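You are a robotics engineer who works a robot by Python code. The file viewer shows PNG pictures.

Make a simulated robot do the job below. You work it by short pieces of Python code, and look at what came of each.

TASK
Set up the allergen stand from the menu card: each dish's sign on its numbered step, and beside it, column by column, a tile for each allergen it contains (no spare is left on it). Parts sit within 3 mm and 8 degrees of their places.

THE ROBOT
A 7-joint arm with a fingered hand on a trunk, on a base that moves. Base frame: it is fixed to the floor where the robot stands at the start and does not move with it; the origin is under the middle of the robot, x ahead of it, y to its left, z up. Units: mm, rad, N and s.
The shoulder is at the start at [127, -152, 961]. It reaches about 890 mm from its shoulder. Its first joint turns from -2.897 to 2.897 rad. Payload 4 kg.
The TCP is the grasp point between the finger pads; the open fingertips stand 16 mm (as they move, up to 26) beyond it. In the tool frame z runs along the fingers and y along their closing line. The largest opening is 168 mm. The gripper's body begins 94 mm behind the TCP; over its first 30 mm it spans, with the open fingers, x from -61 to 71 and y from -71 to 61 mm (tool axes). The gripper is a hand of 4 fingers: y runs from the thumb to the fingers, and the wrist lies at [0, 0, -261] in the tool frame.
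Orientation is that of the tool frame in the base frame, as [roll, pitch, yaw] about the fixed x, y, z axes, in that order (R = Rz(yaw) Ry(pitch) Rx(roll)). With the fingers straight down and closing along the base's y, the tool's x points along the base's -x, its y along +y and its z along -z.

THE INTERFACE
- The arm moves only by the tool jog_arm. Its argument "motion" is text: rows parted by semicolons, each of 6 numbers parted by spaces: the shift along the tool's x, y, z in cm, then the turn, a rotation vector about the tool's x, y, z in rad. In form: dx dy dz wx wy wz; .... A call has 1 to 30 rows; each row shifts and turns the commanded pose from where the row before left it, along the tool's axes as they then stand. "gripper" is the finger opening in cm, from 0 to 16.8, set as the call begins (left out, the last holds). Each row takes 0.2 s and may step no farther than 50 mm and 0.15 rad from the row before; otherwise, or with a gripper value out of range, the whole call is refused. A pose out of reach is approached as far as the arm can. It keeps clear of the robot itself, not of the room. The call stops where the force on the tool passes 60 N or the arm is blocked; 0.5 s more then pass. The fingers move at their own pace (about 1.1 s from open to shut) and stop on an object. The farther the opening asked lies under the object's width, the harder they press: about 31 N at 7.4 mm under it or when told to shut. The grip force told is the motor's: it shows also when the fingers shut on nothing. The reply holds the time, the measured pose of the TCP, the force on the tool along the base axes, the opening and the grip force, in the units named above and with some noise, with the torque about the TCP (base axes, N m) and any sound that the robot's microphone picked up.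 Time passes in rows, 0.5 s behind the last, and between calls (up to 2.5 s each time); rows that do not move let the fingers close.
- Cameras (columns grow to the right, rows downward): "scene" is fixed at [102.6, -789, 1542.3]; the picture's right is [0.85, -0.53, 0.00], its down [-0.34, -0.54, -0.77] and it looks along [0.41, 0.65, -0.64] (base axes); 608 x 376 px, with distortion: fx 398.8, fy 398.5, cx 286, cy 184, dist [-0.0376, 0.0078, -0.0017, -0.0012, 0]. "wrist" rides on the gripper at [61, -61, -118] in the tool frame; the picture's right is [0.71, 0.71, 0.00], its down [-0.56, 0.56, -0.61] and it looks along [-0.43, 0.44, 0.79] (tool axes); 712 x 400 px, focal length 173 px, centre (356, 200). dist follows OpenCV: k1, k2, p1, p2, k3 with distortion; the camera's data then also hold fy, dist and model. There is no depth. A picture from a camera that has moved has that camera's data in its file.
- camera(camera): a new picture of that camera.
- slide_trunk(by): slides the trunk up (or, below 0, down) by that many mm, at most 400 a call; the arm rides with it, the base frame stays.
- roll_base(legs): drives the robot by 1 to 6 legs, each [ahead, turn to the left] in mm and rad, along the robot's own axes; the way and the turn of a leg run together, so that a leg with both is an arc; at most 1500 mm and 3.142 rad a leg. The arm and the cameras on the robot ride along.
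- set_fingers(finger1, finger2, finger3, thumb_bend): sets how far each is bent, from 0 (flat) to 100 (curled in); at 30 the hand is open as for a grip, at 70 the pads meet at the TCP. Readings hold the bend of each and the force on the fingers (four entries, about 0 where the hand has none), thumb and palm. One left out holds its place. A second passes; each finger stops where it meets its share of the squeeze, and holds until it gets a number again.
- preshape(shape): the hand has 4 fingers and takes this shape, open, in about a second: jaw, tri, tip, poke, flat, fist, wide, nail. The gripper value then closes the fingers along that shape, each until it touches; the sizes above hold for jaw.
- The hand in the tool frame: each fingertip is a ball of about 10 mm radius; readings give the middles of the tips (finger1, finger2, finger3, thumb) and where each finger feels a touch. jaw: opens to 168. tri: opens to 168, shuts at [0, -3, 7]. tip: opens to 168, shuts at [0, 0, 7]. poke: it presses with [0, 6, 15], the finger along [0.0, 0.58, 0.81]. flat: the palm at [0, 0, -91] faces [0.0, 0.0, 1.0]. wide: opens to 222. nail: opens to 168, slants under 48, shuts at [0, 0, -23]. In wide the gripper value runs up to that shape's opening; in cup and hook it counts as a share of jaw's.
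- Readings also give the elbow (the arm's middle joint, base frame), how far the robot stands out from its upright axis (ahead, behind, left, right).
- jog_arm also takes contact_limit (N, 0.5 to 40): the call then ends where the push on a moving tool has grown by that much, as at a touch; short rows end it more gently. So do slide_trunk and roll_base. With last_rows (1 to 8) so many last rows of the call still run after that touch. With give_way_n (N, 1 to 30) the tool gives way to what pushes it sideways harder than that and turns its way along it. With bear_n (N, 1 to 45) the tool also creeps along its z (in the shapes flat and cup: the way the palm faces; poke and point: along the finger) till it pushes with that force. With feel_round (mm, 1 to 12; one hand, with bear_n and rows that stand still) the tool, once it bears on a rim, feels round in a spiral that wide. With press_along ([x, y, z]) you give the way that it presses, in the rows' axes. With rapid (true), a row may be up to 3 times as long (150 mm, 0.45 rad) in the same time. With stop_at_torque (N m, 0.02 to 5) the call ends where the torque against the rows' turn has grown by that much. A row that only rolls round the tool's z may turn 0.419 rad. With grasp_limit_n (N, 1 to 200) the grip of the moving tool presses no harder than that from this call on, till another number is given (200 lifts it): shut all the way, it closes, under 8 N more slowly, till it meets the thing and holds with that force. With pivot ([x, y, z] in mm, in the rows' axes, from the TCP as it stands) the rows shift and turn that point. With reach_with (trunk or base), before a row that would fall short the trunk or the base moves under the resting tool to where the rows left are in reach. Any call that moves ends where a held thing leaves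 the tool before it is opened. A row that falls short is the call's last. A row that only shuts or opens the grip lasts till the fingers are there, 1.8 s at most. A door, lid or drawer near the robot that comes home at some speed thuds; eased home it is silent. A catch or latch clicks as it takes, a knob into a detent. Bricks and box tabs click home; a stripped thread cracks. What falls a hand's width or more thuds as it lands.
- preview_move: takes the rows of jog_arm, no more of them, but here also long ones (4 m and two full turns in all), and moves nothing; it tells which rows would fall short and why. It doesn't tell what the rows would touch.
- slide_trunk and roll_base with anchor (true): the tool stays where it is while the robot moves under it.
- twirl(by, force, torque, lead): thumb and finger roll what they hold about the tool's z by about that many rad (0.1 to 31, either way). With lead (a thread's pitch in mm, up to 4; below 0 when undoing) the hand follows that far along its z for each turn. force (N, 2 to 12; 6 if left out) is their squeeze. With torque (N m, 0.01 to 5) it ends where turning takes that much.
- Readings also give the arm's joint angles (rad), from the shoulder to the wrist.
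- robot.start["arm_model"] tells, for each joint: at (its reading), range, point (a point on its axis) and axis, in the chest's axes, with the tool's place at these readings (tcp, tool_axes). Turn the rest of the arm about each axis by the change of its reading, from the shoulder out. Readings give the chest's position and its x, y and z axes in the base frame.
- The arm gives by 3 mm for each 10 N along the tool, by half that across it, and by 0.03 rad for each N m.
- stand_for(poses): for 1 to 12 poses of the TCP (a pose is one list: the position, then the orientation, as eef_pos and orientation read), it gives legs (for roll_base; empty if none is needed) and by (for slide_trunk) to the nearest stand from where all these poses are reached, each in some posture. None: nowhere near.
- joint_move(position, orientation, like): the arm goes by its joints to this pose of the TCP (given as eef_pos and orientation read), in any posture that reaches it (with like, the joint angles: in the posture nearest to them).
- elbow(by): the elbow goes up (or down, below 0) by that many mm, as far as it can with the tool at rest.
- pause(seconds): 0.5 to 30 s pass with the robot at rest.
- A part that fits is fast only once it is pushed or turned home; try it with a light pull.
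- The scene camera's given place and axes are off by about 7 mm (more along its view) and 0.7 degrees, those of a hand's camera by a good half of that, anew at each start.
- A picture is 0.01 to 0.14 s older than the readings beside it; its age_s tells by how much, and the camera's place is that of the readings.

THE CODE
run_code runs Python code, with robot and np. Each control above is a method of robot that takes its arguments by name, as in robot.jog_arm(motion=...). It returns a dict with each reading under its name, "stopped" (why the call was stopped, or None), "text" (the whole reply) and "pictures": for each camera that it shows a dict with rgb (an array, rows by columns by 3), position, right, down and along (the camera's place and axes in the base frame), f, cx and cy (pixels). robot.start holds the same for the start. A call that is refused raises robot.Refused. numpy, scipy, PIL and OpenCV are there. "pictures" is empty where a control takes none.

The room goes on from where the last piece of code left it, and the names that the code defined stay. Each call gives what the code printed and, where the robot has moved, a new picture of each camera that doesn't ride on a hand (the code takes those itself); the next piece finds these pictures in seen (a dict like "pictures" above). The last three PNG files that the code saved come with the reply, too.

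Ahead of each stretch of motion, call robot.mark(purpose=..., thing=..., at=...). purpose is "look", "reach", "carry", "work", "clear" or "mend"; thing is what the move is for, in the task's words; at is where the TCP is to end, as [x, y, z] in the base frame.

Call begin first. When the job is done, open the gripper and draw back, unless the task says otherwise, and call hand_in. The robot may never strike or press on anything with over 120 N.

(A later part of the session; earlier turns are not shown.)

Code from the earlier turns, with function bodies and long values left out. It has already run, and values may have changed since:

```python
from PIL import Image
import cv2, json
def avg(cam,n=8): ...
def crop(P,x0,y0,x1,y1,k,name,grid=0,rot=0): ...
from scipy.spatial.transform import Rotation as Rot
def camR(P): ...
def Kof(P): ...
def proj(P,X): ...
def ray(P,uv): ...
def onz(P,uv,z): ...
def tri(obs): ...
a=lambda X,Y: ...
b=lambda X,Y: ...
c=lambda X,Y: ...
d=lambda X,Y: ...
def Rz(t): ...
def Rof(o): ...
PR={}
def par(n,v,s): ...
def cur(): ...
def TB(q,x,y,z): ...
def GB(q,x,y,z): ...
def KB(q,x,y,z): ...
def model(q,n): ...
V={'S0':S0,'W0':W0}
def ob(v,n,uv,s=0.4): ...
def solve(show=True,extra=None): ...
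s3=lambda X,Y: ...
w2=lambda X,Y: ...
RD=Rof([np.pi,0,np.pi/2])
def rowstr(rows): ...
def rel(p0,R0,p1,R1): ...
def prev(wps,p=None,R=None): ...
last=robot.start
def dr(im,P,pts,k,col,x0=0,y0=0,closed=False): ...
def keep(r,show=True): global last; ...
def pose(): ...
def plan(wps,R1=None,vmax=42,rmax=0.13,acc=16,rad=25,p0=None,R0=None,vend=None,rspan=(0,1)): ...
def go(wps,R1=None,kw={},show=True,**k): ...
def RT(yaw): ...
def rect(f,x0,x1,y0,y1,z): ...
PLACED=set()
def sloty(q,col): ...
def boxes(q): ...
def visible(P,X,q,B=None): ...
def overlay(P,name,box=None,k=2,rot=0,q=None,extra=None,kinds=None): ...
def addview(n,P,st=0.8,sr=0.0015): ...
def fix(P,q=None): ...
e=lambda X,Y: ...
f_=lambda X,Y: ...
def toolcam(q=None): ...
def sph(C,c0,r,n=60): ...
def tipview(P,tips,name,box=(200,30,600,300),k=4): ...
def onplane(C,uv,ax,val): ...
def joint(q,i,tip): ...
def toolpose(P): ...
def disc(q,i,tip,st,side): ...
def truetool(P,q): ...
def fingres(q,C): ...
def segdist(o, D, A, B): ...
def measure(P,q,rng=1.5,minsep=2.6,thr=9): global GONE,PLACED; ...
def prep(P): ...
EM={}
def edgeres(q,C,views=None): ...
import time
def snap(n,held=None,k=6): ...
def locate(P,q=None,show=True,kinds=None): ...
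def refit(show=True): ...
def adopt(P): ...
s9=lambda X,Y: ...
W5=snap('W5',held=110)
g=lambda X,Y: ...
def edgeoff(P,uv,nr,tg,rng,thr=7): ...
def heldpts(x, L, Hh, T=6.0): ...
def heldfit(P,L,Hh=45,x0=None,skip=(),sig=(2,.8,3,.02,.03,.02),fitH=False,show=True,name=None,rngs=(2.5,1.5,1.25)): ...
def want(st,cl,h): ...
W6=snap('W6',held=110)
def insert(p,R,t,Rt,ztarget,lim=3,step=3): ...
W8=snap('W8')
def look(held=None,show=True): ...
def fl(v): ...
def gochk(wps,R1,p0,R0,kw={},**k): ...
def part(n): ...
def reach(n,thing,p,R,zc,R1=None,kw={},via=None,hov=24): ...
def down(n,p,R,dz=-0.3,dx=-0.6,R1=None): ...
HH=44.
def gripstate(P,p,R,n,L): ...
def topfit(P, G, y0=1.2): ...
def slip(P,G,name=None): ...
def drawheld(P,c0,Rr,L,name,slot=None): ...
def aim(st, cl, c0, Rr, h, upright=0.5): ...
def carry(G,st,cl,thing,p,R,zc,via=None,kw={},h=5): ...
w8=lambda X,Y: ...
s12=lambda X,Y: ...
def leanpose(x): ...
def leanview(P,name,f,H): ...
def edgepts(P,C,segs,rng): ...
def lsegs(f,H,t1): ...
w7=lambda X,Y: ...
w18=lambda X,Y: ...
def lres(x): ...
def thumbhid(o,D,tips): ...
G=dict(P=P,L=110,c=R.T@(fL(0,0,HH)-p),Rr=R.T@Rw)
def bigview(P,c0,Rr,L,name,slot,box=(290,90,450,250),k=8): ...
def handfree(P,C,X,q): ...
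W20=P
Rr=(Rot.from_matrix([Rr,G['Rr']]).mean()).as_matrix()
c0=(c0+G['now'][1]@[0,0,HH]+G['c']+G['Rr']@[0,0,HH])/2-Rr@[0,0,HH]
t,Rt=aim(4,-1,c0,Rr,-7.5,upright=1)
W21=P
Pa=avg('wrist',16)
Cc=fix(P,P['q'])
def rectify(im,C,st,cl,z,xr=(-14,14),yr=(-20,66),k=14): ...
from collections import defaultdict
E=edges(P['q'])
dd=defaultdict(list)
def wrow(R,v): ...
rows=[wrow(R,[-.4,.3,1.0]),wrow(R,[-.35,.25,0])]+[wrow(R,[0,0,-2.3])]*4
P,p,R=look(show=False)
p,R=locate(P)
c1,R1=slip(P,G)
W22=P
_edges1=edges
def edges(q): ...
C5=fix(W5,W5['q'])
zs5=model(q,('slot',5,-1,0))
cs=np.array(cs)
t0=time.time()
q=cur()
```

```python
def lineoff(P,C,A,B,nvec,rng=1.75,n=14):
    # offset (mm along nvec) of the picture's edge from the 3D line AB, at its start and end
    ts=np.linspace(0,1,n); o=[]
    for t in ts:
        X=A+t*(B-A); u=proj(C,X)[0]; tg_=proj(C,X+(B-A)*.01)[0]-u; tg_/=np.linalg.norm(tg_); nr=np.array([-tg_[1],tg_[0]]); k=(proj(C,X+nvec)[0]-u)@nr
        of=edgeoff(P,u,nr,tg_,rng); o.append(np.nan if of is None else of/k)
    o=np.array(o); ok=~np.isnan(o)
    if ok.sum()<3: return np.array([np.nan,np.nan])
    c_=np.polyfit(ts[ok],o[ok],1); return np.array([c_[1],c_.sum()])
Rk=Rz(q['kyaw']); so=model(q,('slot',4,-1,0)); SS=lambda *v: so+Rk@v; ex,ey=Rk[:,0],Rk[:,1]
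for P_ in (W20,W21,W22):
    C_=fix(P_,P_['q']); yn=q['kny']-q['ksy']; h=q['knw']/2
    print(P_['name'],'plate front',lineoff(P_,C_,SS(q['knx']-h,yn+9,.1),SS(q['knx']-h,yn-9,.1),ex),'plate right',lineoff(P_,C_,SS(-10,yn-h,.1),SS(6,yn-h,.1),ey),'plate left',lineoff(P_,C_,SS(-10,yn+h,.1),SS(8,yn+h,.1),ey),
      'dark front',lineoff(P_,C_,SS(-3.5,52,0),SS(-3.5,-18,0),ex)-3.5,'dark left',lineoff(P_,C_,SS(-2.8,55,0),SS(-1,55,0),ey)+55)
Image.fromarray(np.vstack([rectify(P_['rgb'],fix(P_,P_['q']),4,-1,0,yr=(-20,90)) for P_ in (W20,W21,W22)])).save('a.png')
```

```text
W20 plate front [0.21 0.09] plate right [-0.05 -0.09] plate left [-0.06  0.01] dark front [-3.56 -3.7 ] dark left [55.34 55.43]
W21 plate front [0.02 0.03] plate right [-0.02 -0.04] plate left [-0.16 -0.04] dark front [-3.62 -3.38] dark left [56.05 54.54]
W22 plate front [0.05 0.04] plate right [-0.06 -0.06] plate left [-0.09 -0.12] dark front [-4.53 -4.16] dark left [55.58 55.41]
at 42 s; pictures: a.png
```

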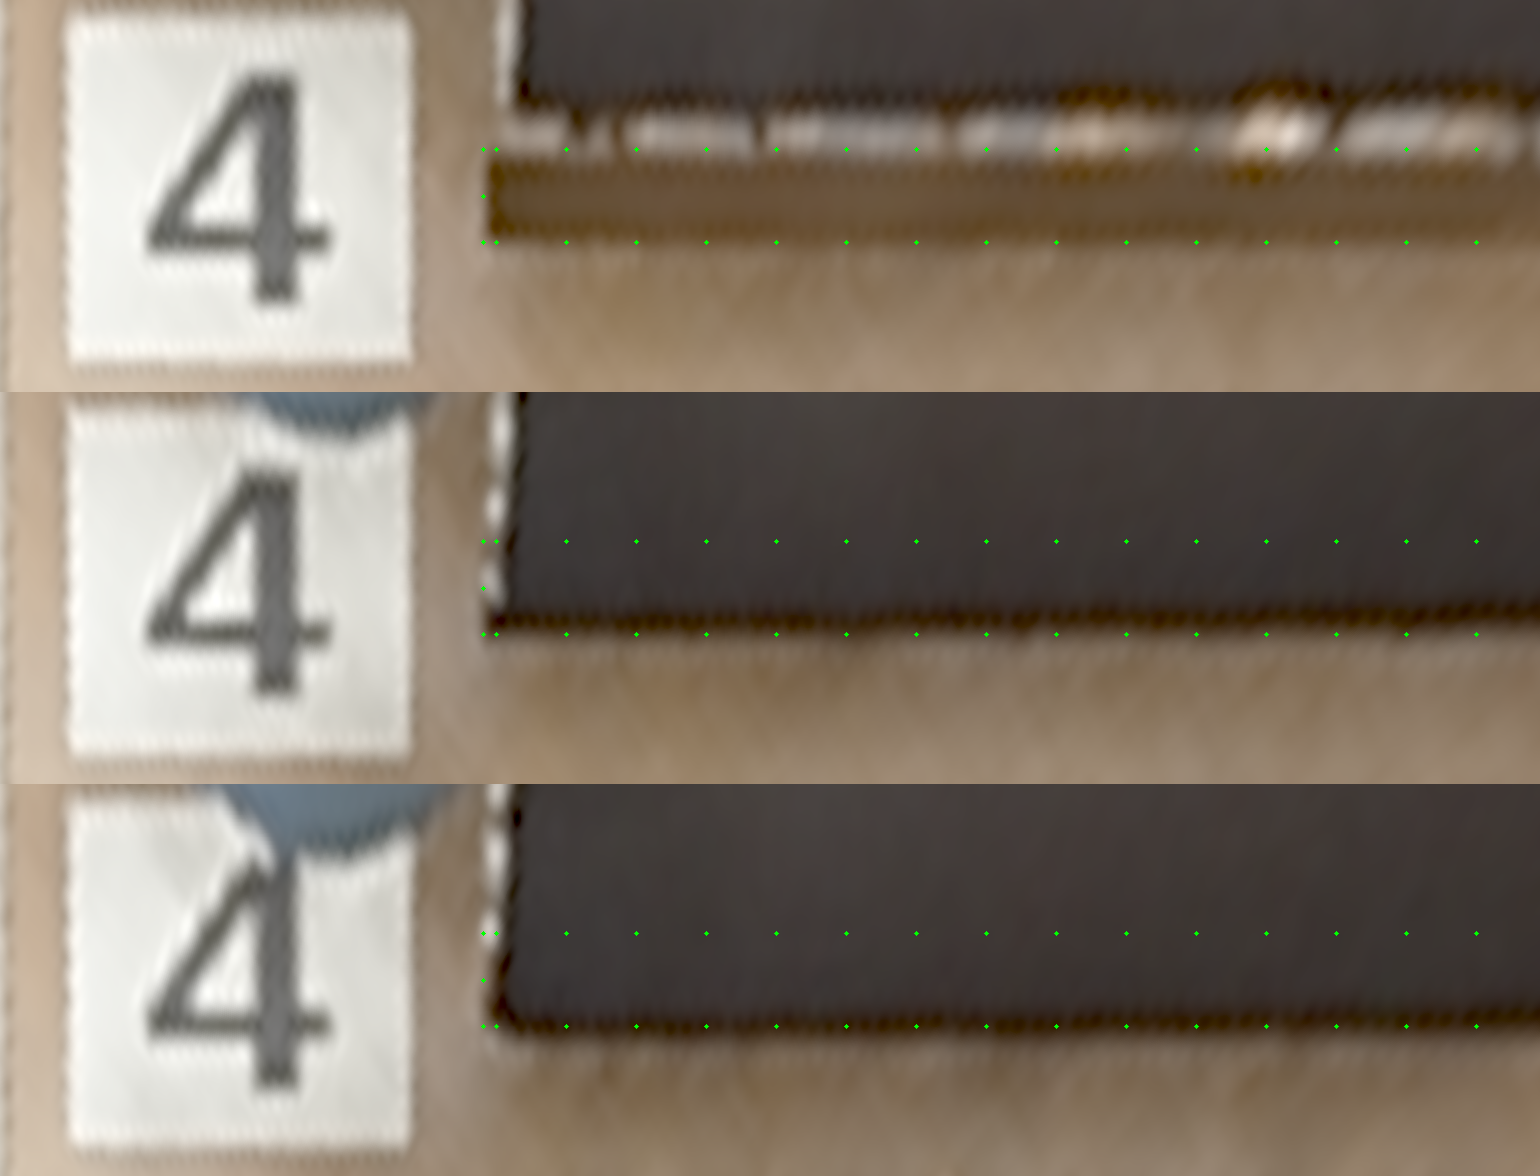

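```python
p,R=W22['p'],W22['R']
Rw=Rz(q['kyaw']+.0053)@RD; footw=SS(-1.1,-.25,0)
G=dict(P=W22,L=110,c=R.T@(footw+[0,0,HH]-p),Rr=R.T@Rw)
def footerr(P,c0,Rr,st,cl):
    q=cur(); Rk=Rz(q['kyaw']); f=Rk.T@(P['p']+P['R']@(c0+Rr@[0,0,HH])-model(q,('slot',st,cl,0))); rv=Rot.from_matrix(Rk.T@P['R']@Rr@RD.T).as_rotvec()
    print('foot-slot',f,'rot',rv*1e3); return f,rv
robot.mark(purpose='carry',thing='PARFAIT sign',at=fl(p-[0,0,7]))
t,Rt=aim(4,-1,G['c'],G['Rr'],1.8,upright=1); print(t-p)
keep(robot.jog_arm(motion=rowstr([wrow(R,[0,0,1.2]),rel(p+[0,0,1.2],R,t,Rt)])))
P,p,R=look(show=False); P['hb']=(G['c'],G['Rr'],110); p,R=locate(P); c0,Rr=slip(P,G); footerr(P,G['c'],G['Rr'],4,-1); footerr(P,c0,Rr,4,-1)
Image.fromarray(rectify(P['rgb'],fix(P,P['q']),4,-1,0,yr=(-20,90))).save('a.png')
```

```text
[1.11 0.25 1.8 ]
t 42.7 p [651.9, 47.1, 894.5] o [2.561, -0.007, 1.552] F [-0.6, -1.1, -1.4] w 63.8 gf 4.2 ff [4.0, 0.1, 3.8, 0.0, 0.0, 0.0]   
W23 edges 248 rms 0.56 dt [-0.2  -0.34  0.75] dr [ 1.71 -2.18  0.59] TCP [652.32  46.88 893.66] rot [   0.37 -581.17  -18.53]
slip [ 0.02 -0.03 -0.01] [-1.4   0.37 -0.52] rms 1.8 foot [ -1.67 -10.38  25.29]
foot-slot [0.47 0.05 1.43] rot [ 0.18 -0.64  5.  ]
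foot-slot [0.47 0.07 1.43] rot [ 0.21 -2.04  5.63]
at 43 s; pictures: scene, a.png
```

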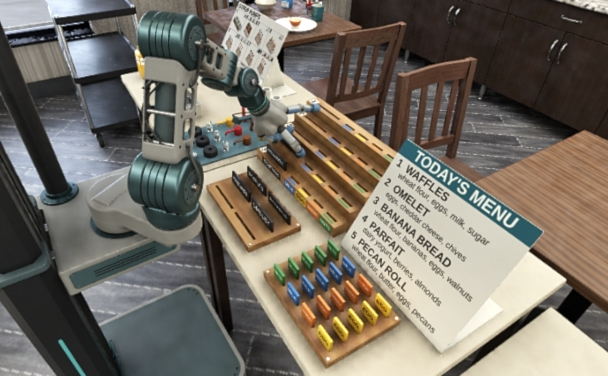

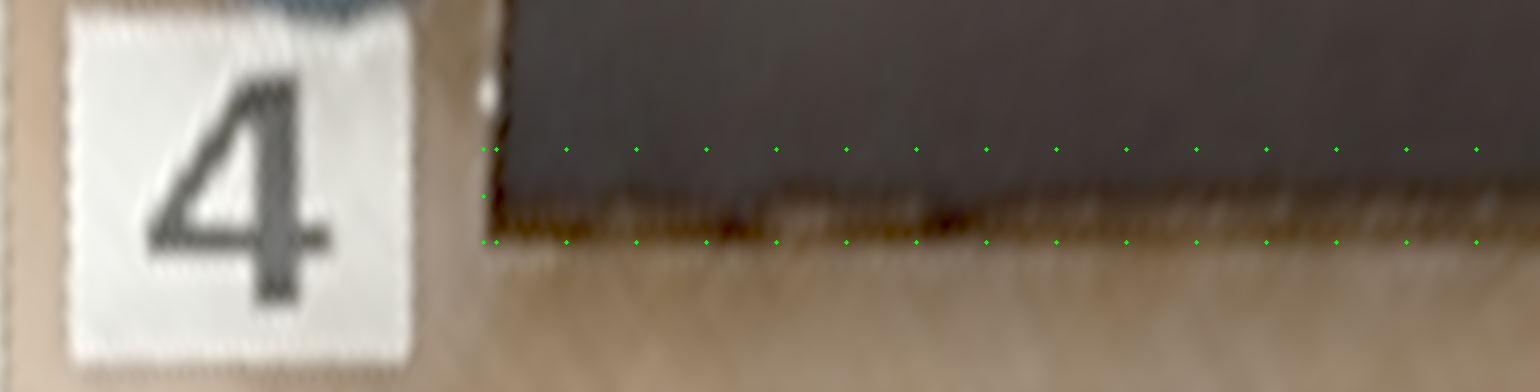

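```python
def trim(P,c0,Rr,st,cl,h,gain=1.,upright=1):
    p,R=P['p'],P['R']; t,Rt=aim(st,cl,c0,Rr,h,upright=upright); r=rel(p,R,t,Rt)*gain
    keep(robot.jog_arm(motion=rowstr([r])),False)
    Q,p,R=look(show=False); Q['hb']=(c0,Rr,110 if cl<0 else 40); locate(Q,show=False); return Q
P=trim(P,c0,Rr,4,-1,1.3,.85); f,rv=footerr(P,c0,Rr,4,-1); print(last['orientation'],last['joint angles'])
Image.fromarray(rectify(P['rgb'],fix(P,P['q']),4,-1,0,yr=(-20,90))).save('a.png')
if abs(f[0])+abs(rv[2])*55<.42 and abs(f[1])<.35:
    keep(robot.slide_trunk(by=-float(f[2]+7.5),contact_limit=2.5)); print(last['chest position'])
    P,p,R=look(show=False); P['hb']=(c0,Rr,110); p,R=locate(P); c1,R1=slip(P,G); footerr(P,c1,R1,4,-1); bigview(P,c1,R1,110,'b.png',(4,-1))
```

```text
foot-slot [0.07 0.55 2.3 ] rot [ 0.76 -0.91 -3.32]
[2.56, -0.006, 1.545] [1.044, -1.761, 0.264, 2.091, 0.398, 0.309, 0.532]
at 43 s; pictures: scene, a.png
```

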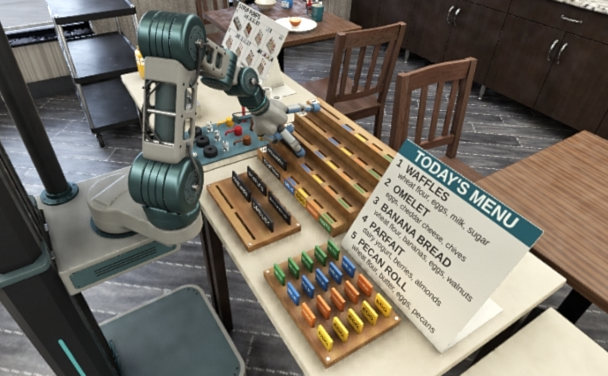

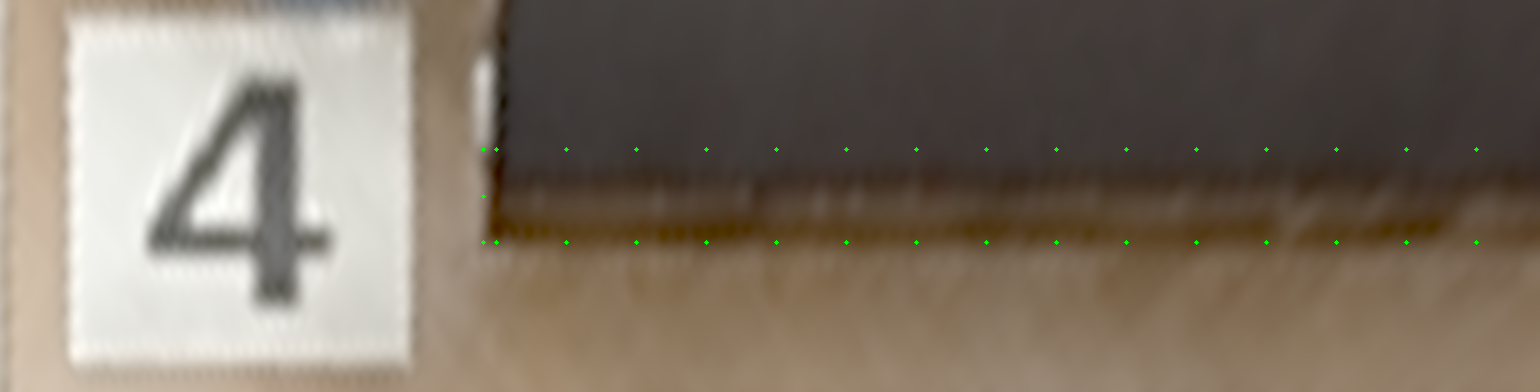

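```python
keep(robot.slide_trunk(by=-10.0,contact_limit=2.5)); print(last['chest position'],last['orientation'],last['joint angles'],last.get('touch'))
P,p,R=look(show=False); P['hb']=(c0,Rr,110); p,R=locate(P); c1,R1=slip(P,G); footerr(P,c1,R1,4,-1); bigview(P,c1,R1,110,'b.png',(4,-1))
```

```text
t 44.5 p [653.5, 47.7, 890.1] o [2.562, -0.006, 1.545] F [-0.3, 0.6, -1.3] w 63.8 gf 4.2 ff [4.0, 0.0, 4.0, 0.0, 0.0, 0.0] STOP the force on the tool changed by as much as was asked; the commanded pose is now the measured one 
[100.5, 0.6, 1040.5] [2.562, -0.006, 1.545] [1.047, -1.765, 0.272, 2.087, 0.396, 0.305, 0.532] [[56.0, -1.3, 8.3], None, [-54.9, 0.0, 6.7], None]
W25 edges 253 rms 0.45 dt [-1.    0.03 -0.44] dr [ 0.85 -1.08  0.28] TCP [652.07  47.59 891.01] rot [  -2.3  -578.97  -26.56]
slip [-0.18  1.53 -1.19] [ 35.55 -10.85   5.2 ] rms 6.7 foot [-2.01 -9.54 23.66]
foot-slot [-0.07  0.37  0.6 ] rot [ -6.36  37.17 -13.43]
at 45 s; pictures: scene, b.png
```

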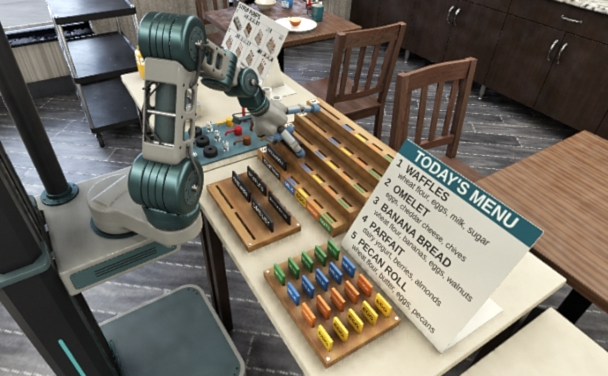

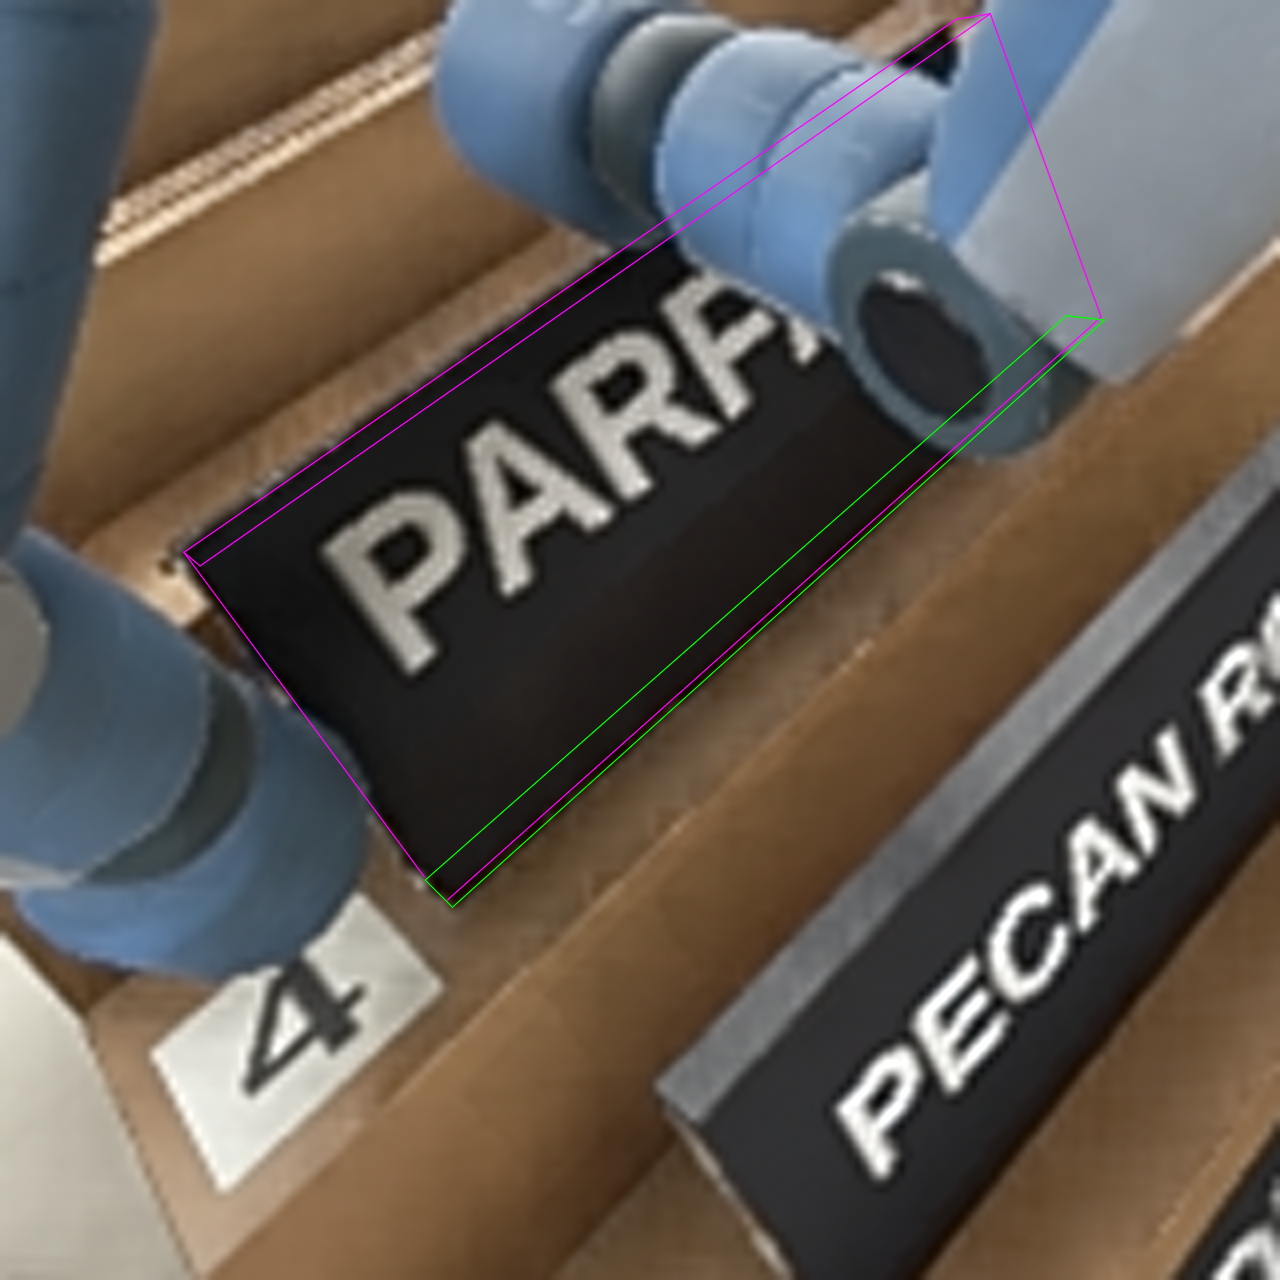

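```python
W25=P; C_=fix(P,P['q']); yn=q['kny']-q['ksy']; h=q['knw']/2
print('plate front',lineoff(P,C_,SS(q['knx']-h,yn+9,.1),SS(q['knx']-h,yn-9,.1),ex),'plate right',lineoff(P,C_,SS(-10,yn-h,.1),SS(6,yn-h,.1),ey),'dark front',lineoff(P,C_,SS(-3.5,52,0),SS(-3.5,-18,0),ex)-3.5)
Pa=avg('wrist',20)
Image.fromarray(np.vstack([rectify(Pa['rgb'],C_,4,-1,0,yr=(-30,70)),rectify(np.clip(Pa['rgb']*4,0,255),C_,4,-1,0,yr=(-30,70)),rectify(np.clip(W21['rgb']*4,0,255),fix(W21,W21['q']),4,-1,0,yr=(-30,70))])).save('a.png')
S25=avg('scene',16); Cs=fix(S25,q)
im=cv2.resize(np.clip((S25['rgb']/255)**.6*255,0,255).astype(np.uint8)[130:180,275:325],None,fx=20,fy=20,interpolation=cv2.INTER_CUBIC)
dr(im,Cs,np.array([SS(-3.5,55.5,0),SS(-3.5,-55.5,0),SS(3.5,-55.5,0),SS(3.5,55.5,0)]),20,(0,255,0),275,130); Image.fromarray(im).save('s.png')
```

```text
plate front [-0.02 -0.04] plate right [ 0.04 -0.04] dark front [-3.86 -3.68]
at 45 s; pictures: a.png, s.png
```

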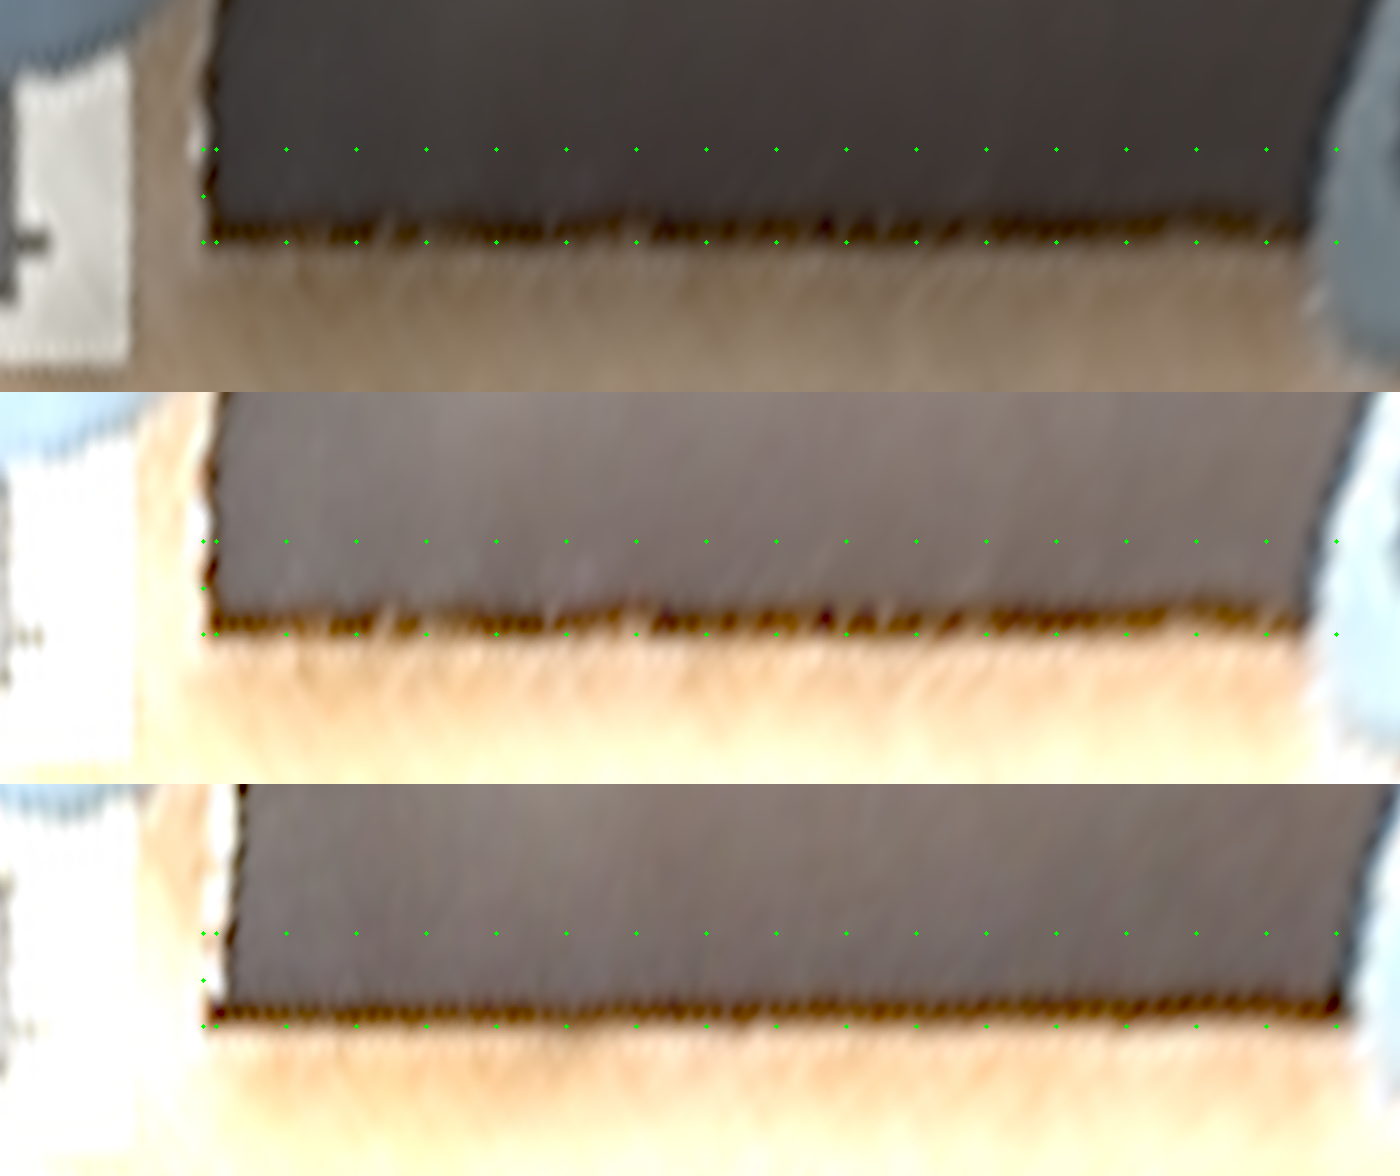

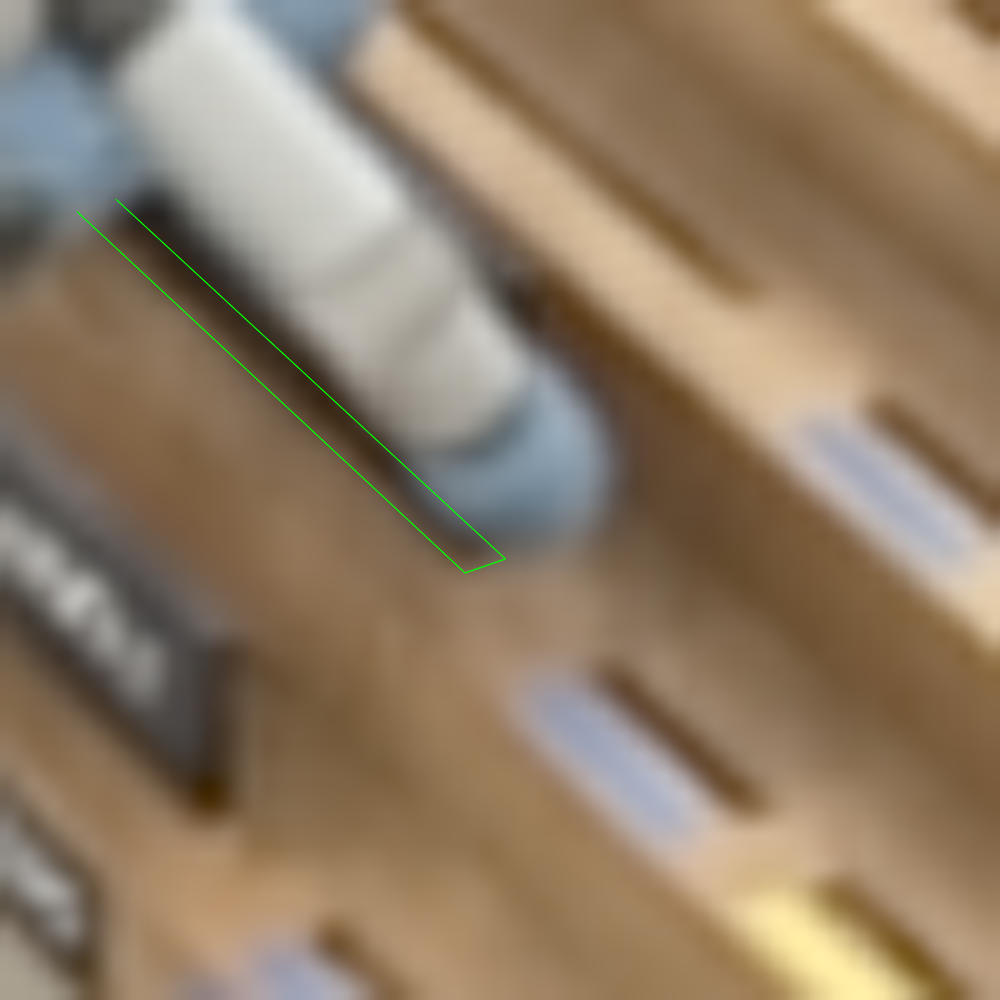

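```python
def Ry(t): return Rot.from_rotvec([0,t,0]).as_matrix()
def Rx(t): return Rot.from_rotvec([t,0,0]).as_matrix()
p,R=W25['p'],W25['R']
Rr=Rot.from_rotvec([.036,0,0]).as_matrix()@G['Rr']; Kt=R.T@(SS(-2.8,55.35,.25)-p)
G=dict(P=W25,L=110,Rr=Rr,c=Kt-Rr@[55,-3,HH])
print(Rot.from_matrix(Rk.T@R@Rr@RD.T).as_rotvec())
def kpose(st,cl,c0,Rr,L,K,th_,rho,yaw=0):
    q=cur(); Rk=Rz(q['kyaw']); Rt=Rk@Rz(yaw)@Rx(rho)@Ry(th_)@RD@Rr.T
    return model(q,('slot',st,cl,0))+Rk@np.array(K,float)-Rt@(c0+Rr@[L/2,-3,HH]),Rt
def kerr(P,st,cl,c0,Rr,L):
    q=cur(); Rk=Rz(q['kyaw']); K=Rk.T@(P['p']+P['R']@(c0+Rr@[L/2,-3,HH])-model(q,('slot',st,cl,0))); a_=Rot.from_matrix(Rk.T@P['R']@Rr@RD.T).as_euler('yxz')
    print('corner',K,'pitch,roll,yaw',a_*1e3); return K,a_
def chain(p,R,poses):
    rows=[]
    for t,Rt in poses: rows.append(rel(p,R,t,Rt)); p,R=t,Rt
    return rows
kp=lambda K,th_,rho: kpose(4,-1,G['c'],G['Rr'],110,K,th_,rho)
rows=chain(p,R,[kp((-2.8,55.3,3),.036,0),kp((-2.2,54.8,3.5),-.05,-.01),kp((-1.5,54.4,3.5),-.16,-.02),kp((-1,54,3),-.25,-.03)])
print(robot.preview_move(motion=rowstr(rows))['text'])
keep(robot.jog_arm(motion=rowstr(rows)))
P,p,R=look(show=False); P['hb']=(G['c'],G['Rr'],110); p,R=locate(P); c1,R1=slip(P,G); kerr(P,4,-1,G['c'],G['Rr'],110); kerr(P,4,-1,c1,R1,110); bigview(P,c1,R1,110,'b.png',(4,-1))
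```

```text
[-0.    0.04 -0.  ]
every row is in reach
fingertips at the last pose, as now bent (base frame): [[655.0, 109.0, 888.0], [717.0, 48.0, 999.0], [651.0, -16.0, 891.0], [643.0, 48.0, 935.0]]
t 45.7 p [646.3, 47.1, 895.0] o [2.273, 0.028, 1.55] F [-0.5, 0.9, 0.0] w 63.8 gf 3.8 ff [3.9, 0.0, 3.9, 0.0, 0.0, 0.0]   
W26 edges 214 rms 0.50 dt [-0.51  0.2   0.46] dr [ 1.96 -2.44 -0.38] TCP [645.88  47.05 894.93] rot [ -34.8  -870.53   -5.56]
slip [ 0.03 -0.1  -0.06] [ 1.67  1.59 -0.47] rms 10.0 foot [-1.99 -9.84 24.01]
corner [-2.02 53.88  4.12] pitch,roll,yaw [-254.5   -32.9     2.02]
corner [-2.25 53.93  4.11] pitch,roll,yaw [-252.79  -32.24    3.55]
at 46 s; pictures: scene, b.png
```

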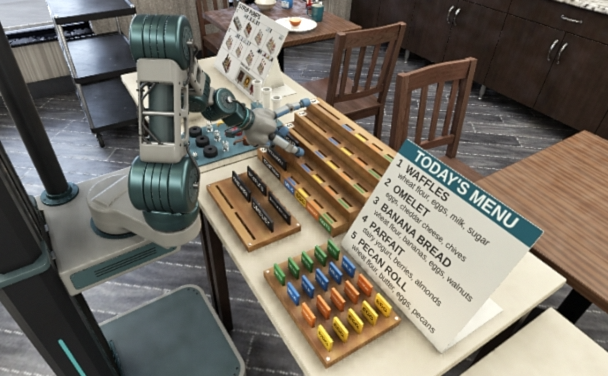

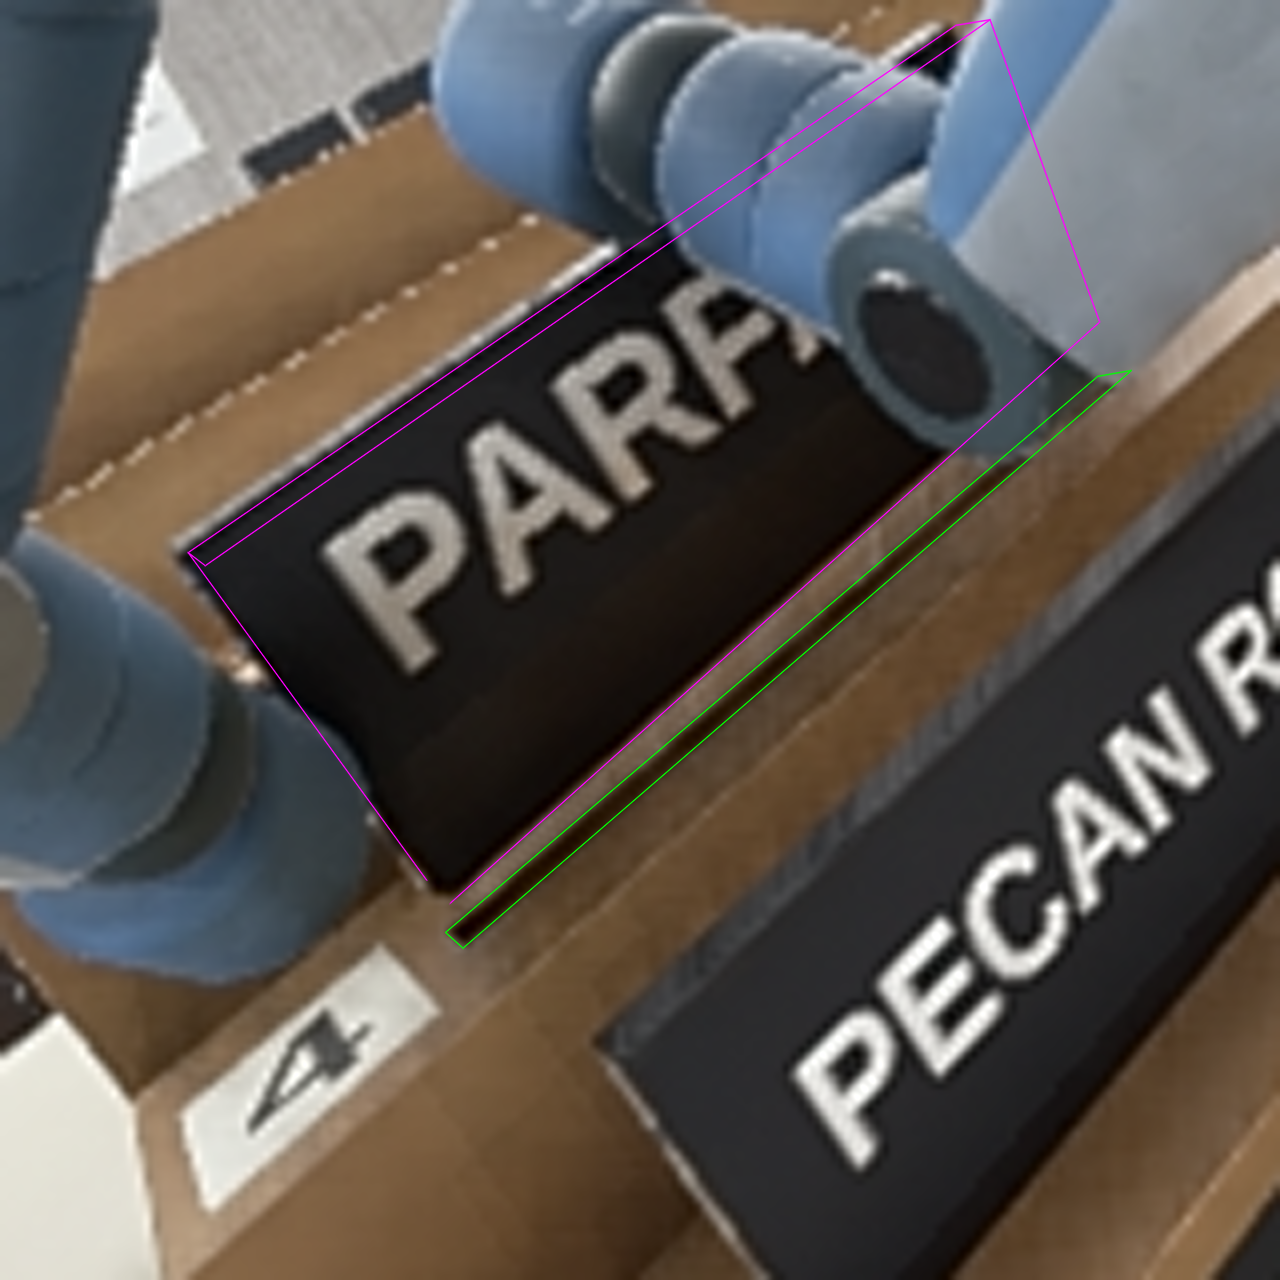

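```python
rows=chain(p,R,[kp((-1.4,54,1.4),-.25,-.03),kp((-1.4,54,-1.1),-.25,-.03),kp((-3.5,54.3,-1.5),-.25,-.03)])
keep(robot.jog_arm(motion=rowstr(rows),contact_limit=1.8))
def status():
    global P,p,R,c1,R1
    P,p,R=look(show=False); P['hb']=(G['c'],G['Rr'],110); p,R=locate(P); c1,R1=slip(P,G); kerr(P,4,-1,G['c'],G['Rr'],110); kerr(P,4,-1,c1,R1,110); bigview(P,c1,R1,110,'b.png',(4,-1))
status()
```

```text
t 46.9 p [645.5, 47.6, 888.5] o [2.274, 0.022, 1.546] F [-0.9, -0.4, -0.4] w 63.8 gf 3.7 ff [4.0, 0.0, 3.9, 0.0, 0.0, 0.0]   
W27 edges 186 rms 0.57 dt [-1.11 -1.15 -0.22] dr [ 1.43 -1.04 -1.59] TCP [645.18  47.61 888.58] rot [ -33.12 -867.15  -13.17]
slip [ 0.17 -0.29 -0.39] [-55.9    9.9   -3.69] rms 10.0 foot [-1.72 -8.96 24.3 ]
corner [-2.51 54.48 -2.03] pitch,roll,yaw [-251.14  -28.37   -3.93]
corner [-2.35 54.78 -1.57] pitch,roll,yaw [-306.82  -24.84    5.85]
at 47 s; pictures: scene, b.png
```

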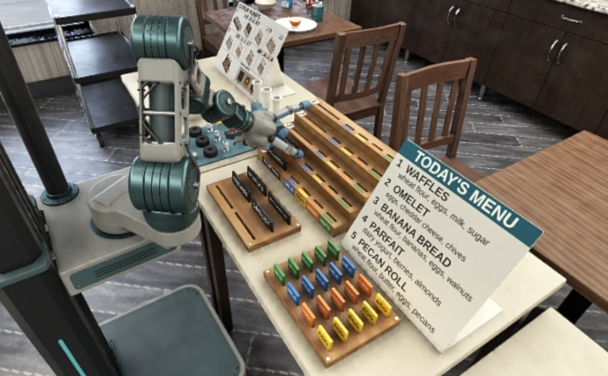

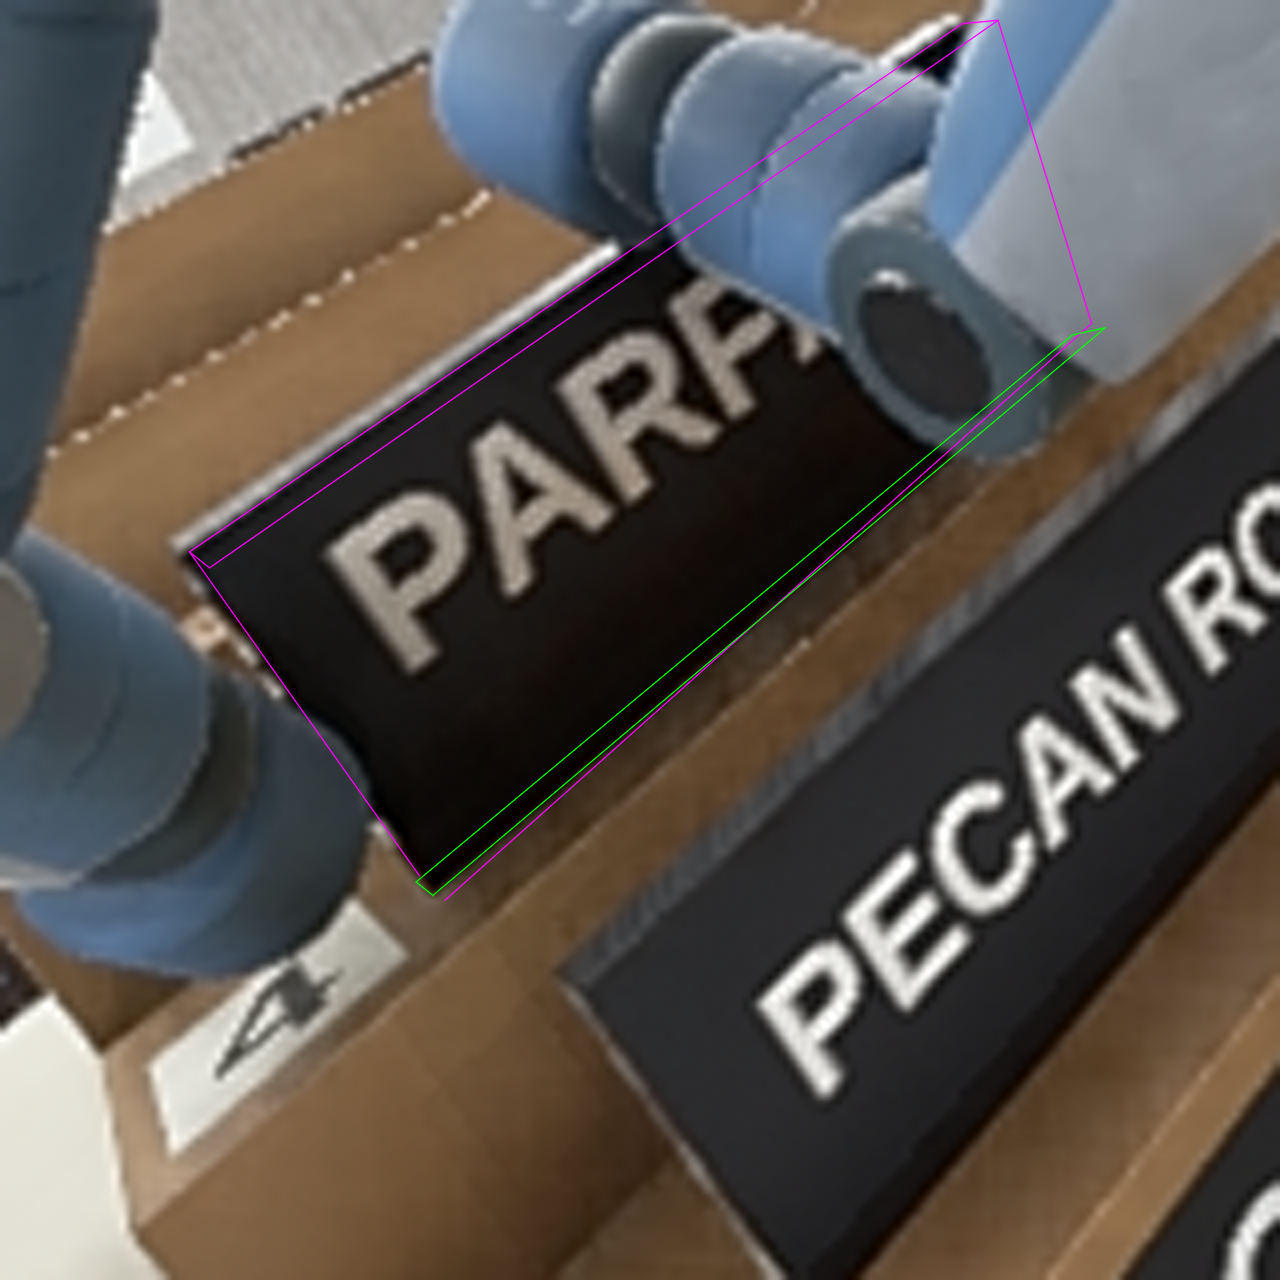

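```python
Kt=c1+R1@[55,-3,HH]; Rr=Rot.from_rotvec([-.056,0,0]).as_matrix()@G['Rr']; G=dict(P=P,L=110,Rr=Rr,c=Kt-Rr@[55,-3,HH]); kerr(P,4,-1,G['c'],Rr,110)
rows=chain(p,R,[kp((-2.8,54.9,-1.9),-.24,-.028),kp((-2.9,55.1,-2.5),-.16,-.028),kp((-2.9,55.4,-3.2),-.08,-.027),kp((-2.8,55.5,-3.6),-.04,-.02),kp((-2.7,55.4,-4),-.03,-.008),kp((-2.6,55.3,-5),-.02,0),kp((-2.6,55.2,-7),-.01,0)])
keep(robot.jog_arm(motion=rowstr(rows),contact_limit=2))
status()
```

```text
corner [-2.35 54.78 -1.57] pitch,roll,yaw [-307.15  -28.16   -4.18]
t 49.2 p [653.1, 47.4, 882.5] o [2.571, -0.005, 1.548] F [0.2, 0.1, 0.4] w 62.9 gf 4.7 ff [3.5, 0.1, 5.2, 0.1, 0.0, 0.0] STOP stopped in row 7: the force on the tool changed by as much as was asked; the commanded pose now lies on the row's line, as far along as the tool got 
W28 edges 204 rms 0.65 dt [-0.13  1.72 -0.33] dr [ 3.93 -4.4  -1.65] TCP [651.72  47.16 883.67] rot [   1.7  -575.64  -22.11]
slip [-0.66 -0.06  0.15] [11.08  0.79 -2.18] rms 9.5 foot [-2.42 -9.44 23.79]
corner [-3.22 55.28 -6.56] pitch,roll,yaw [-15.08   2.43   1.89]
corner [-3.54 54.6  -6.73] pitch,roll,yaw [-4.02  1.89  4.21]
at 49 s; pictures: scene, b.png
```

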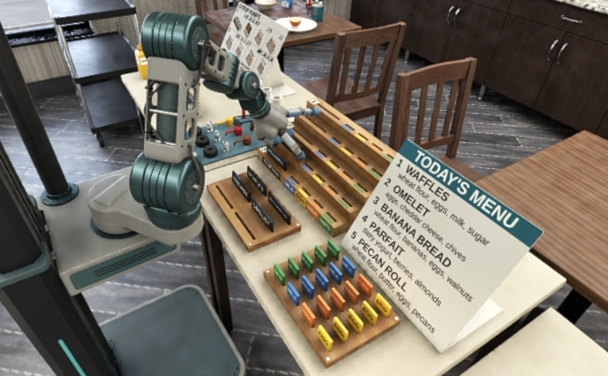

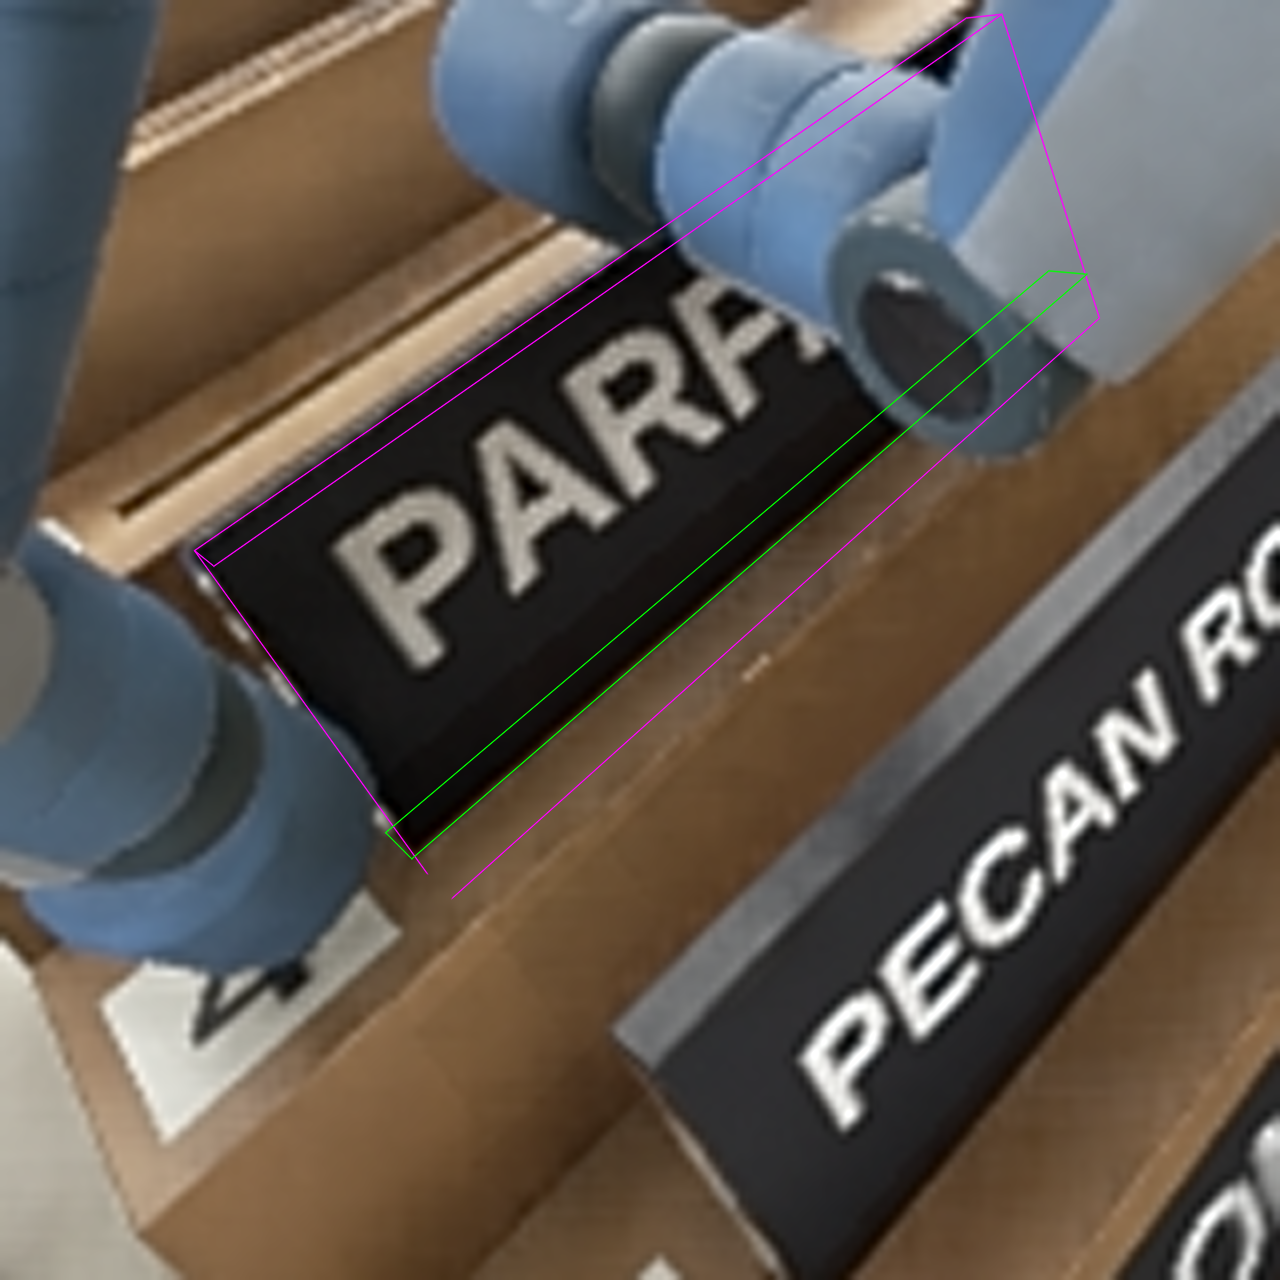

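```python
robot.mark(purpose='clear',thing='PARFAIT sign',at=fl(p+[-15,0,60]))
keep(robot.set_fingers(finger1=41,finger3=41)); print(last['bend'],last.get('touch'))
PLACED.add((4,-1))
P,p,R=look(show=False); p,R=locate(P)
Cc=fix(P,P['q']); im=cv2.resize(np.clip((P['rgb']/255)**.7*255,0,255).astype(np.uint8)[90:250,290:450],None,fx=8,fy=8,interpolation=cv2.INTER_CUBIC)
for x_ in (-3,3): dr(im,Cc,np.array([SS(x_,55,0),SS(x_,55,33),SS(x_,-55,33)]),8,(255,0,255),290,90)
Image.fromarray(np.rot90(im,2)).save('a.png')
```

```text
t 50.0 p [653.2, 47.6, 882.5] o [2.571, -0.007, 1.549] F [0.1, 0.2, 0.4] w 70.8 gf 0.2 ff [0.1, 0.0, 0.0, 0.0, 0.0, 0.0]   
[40.0, 4.0, 40.0, 100.0] None
W29 edges 196 rms 0.59 dt [-0.49  1.28 -0.69] dr [ 5.44 -6.09 -1.44] TCP [651.45  47.38 883.6 ] rot [   2.98 -577.67  -21.64]
at 50 s; pictures: scene, a.png
```

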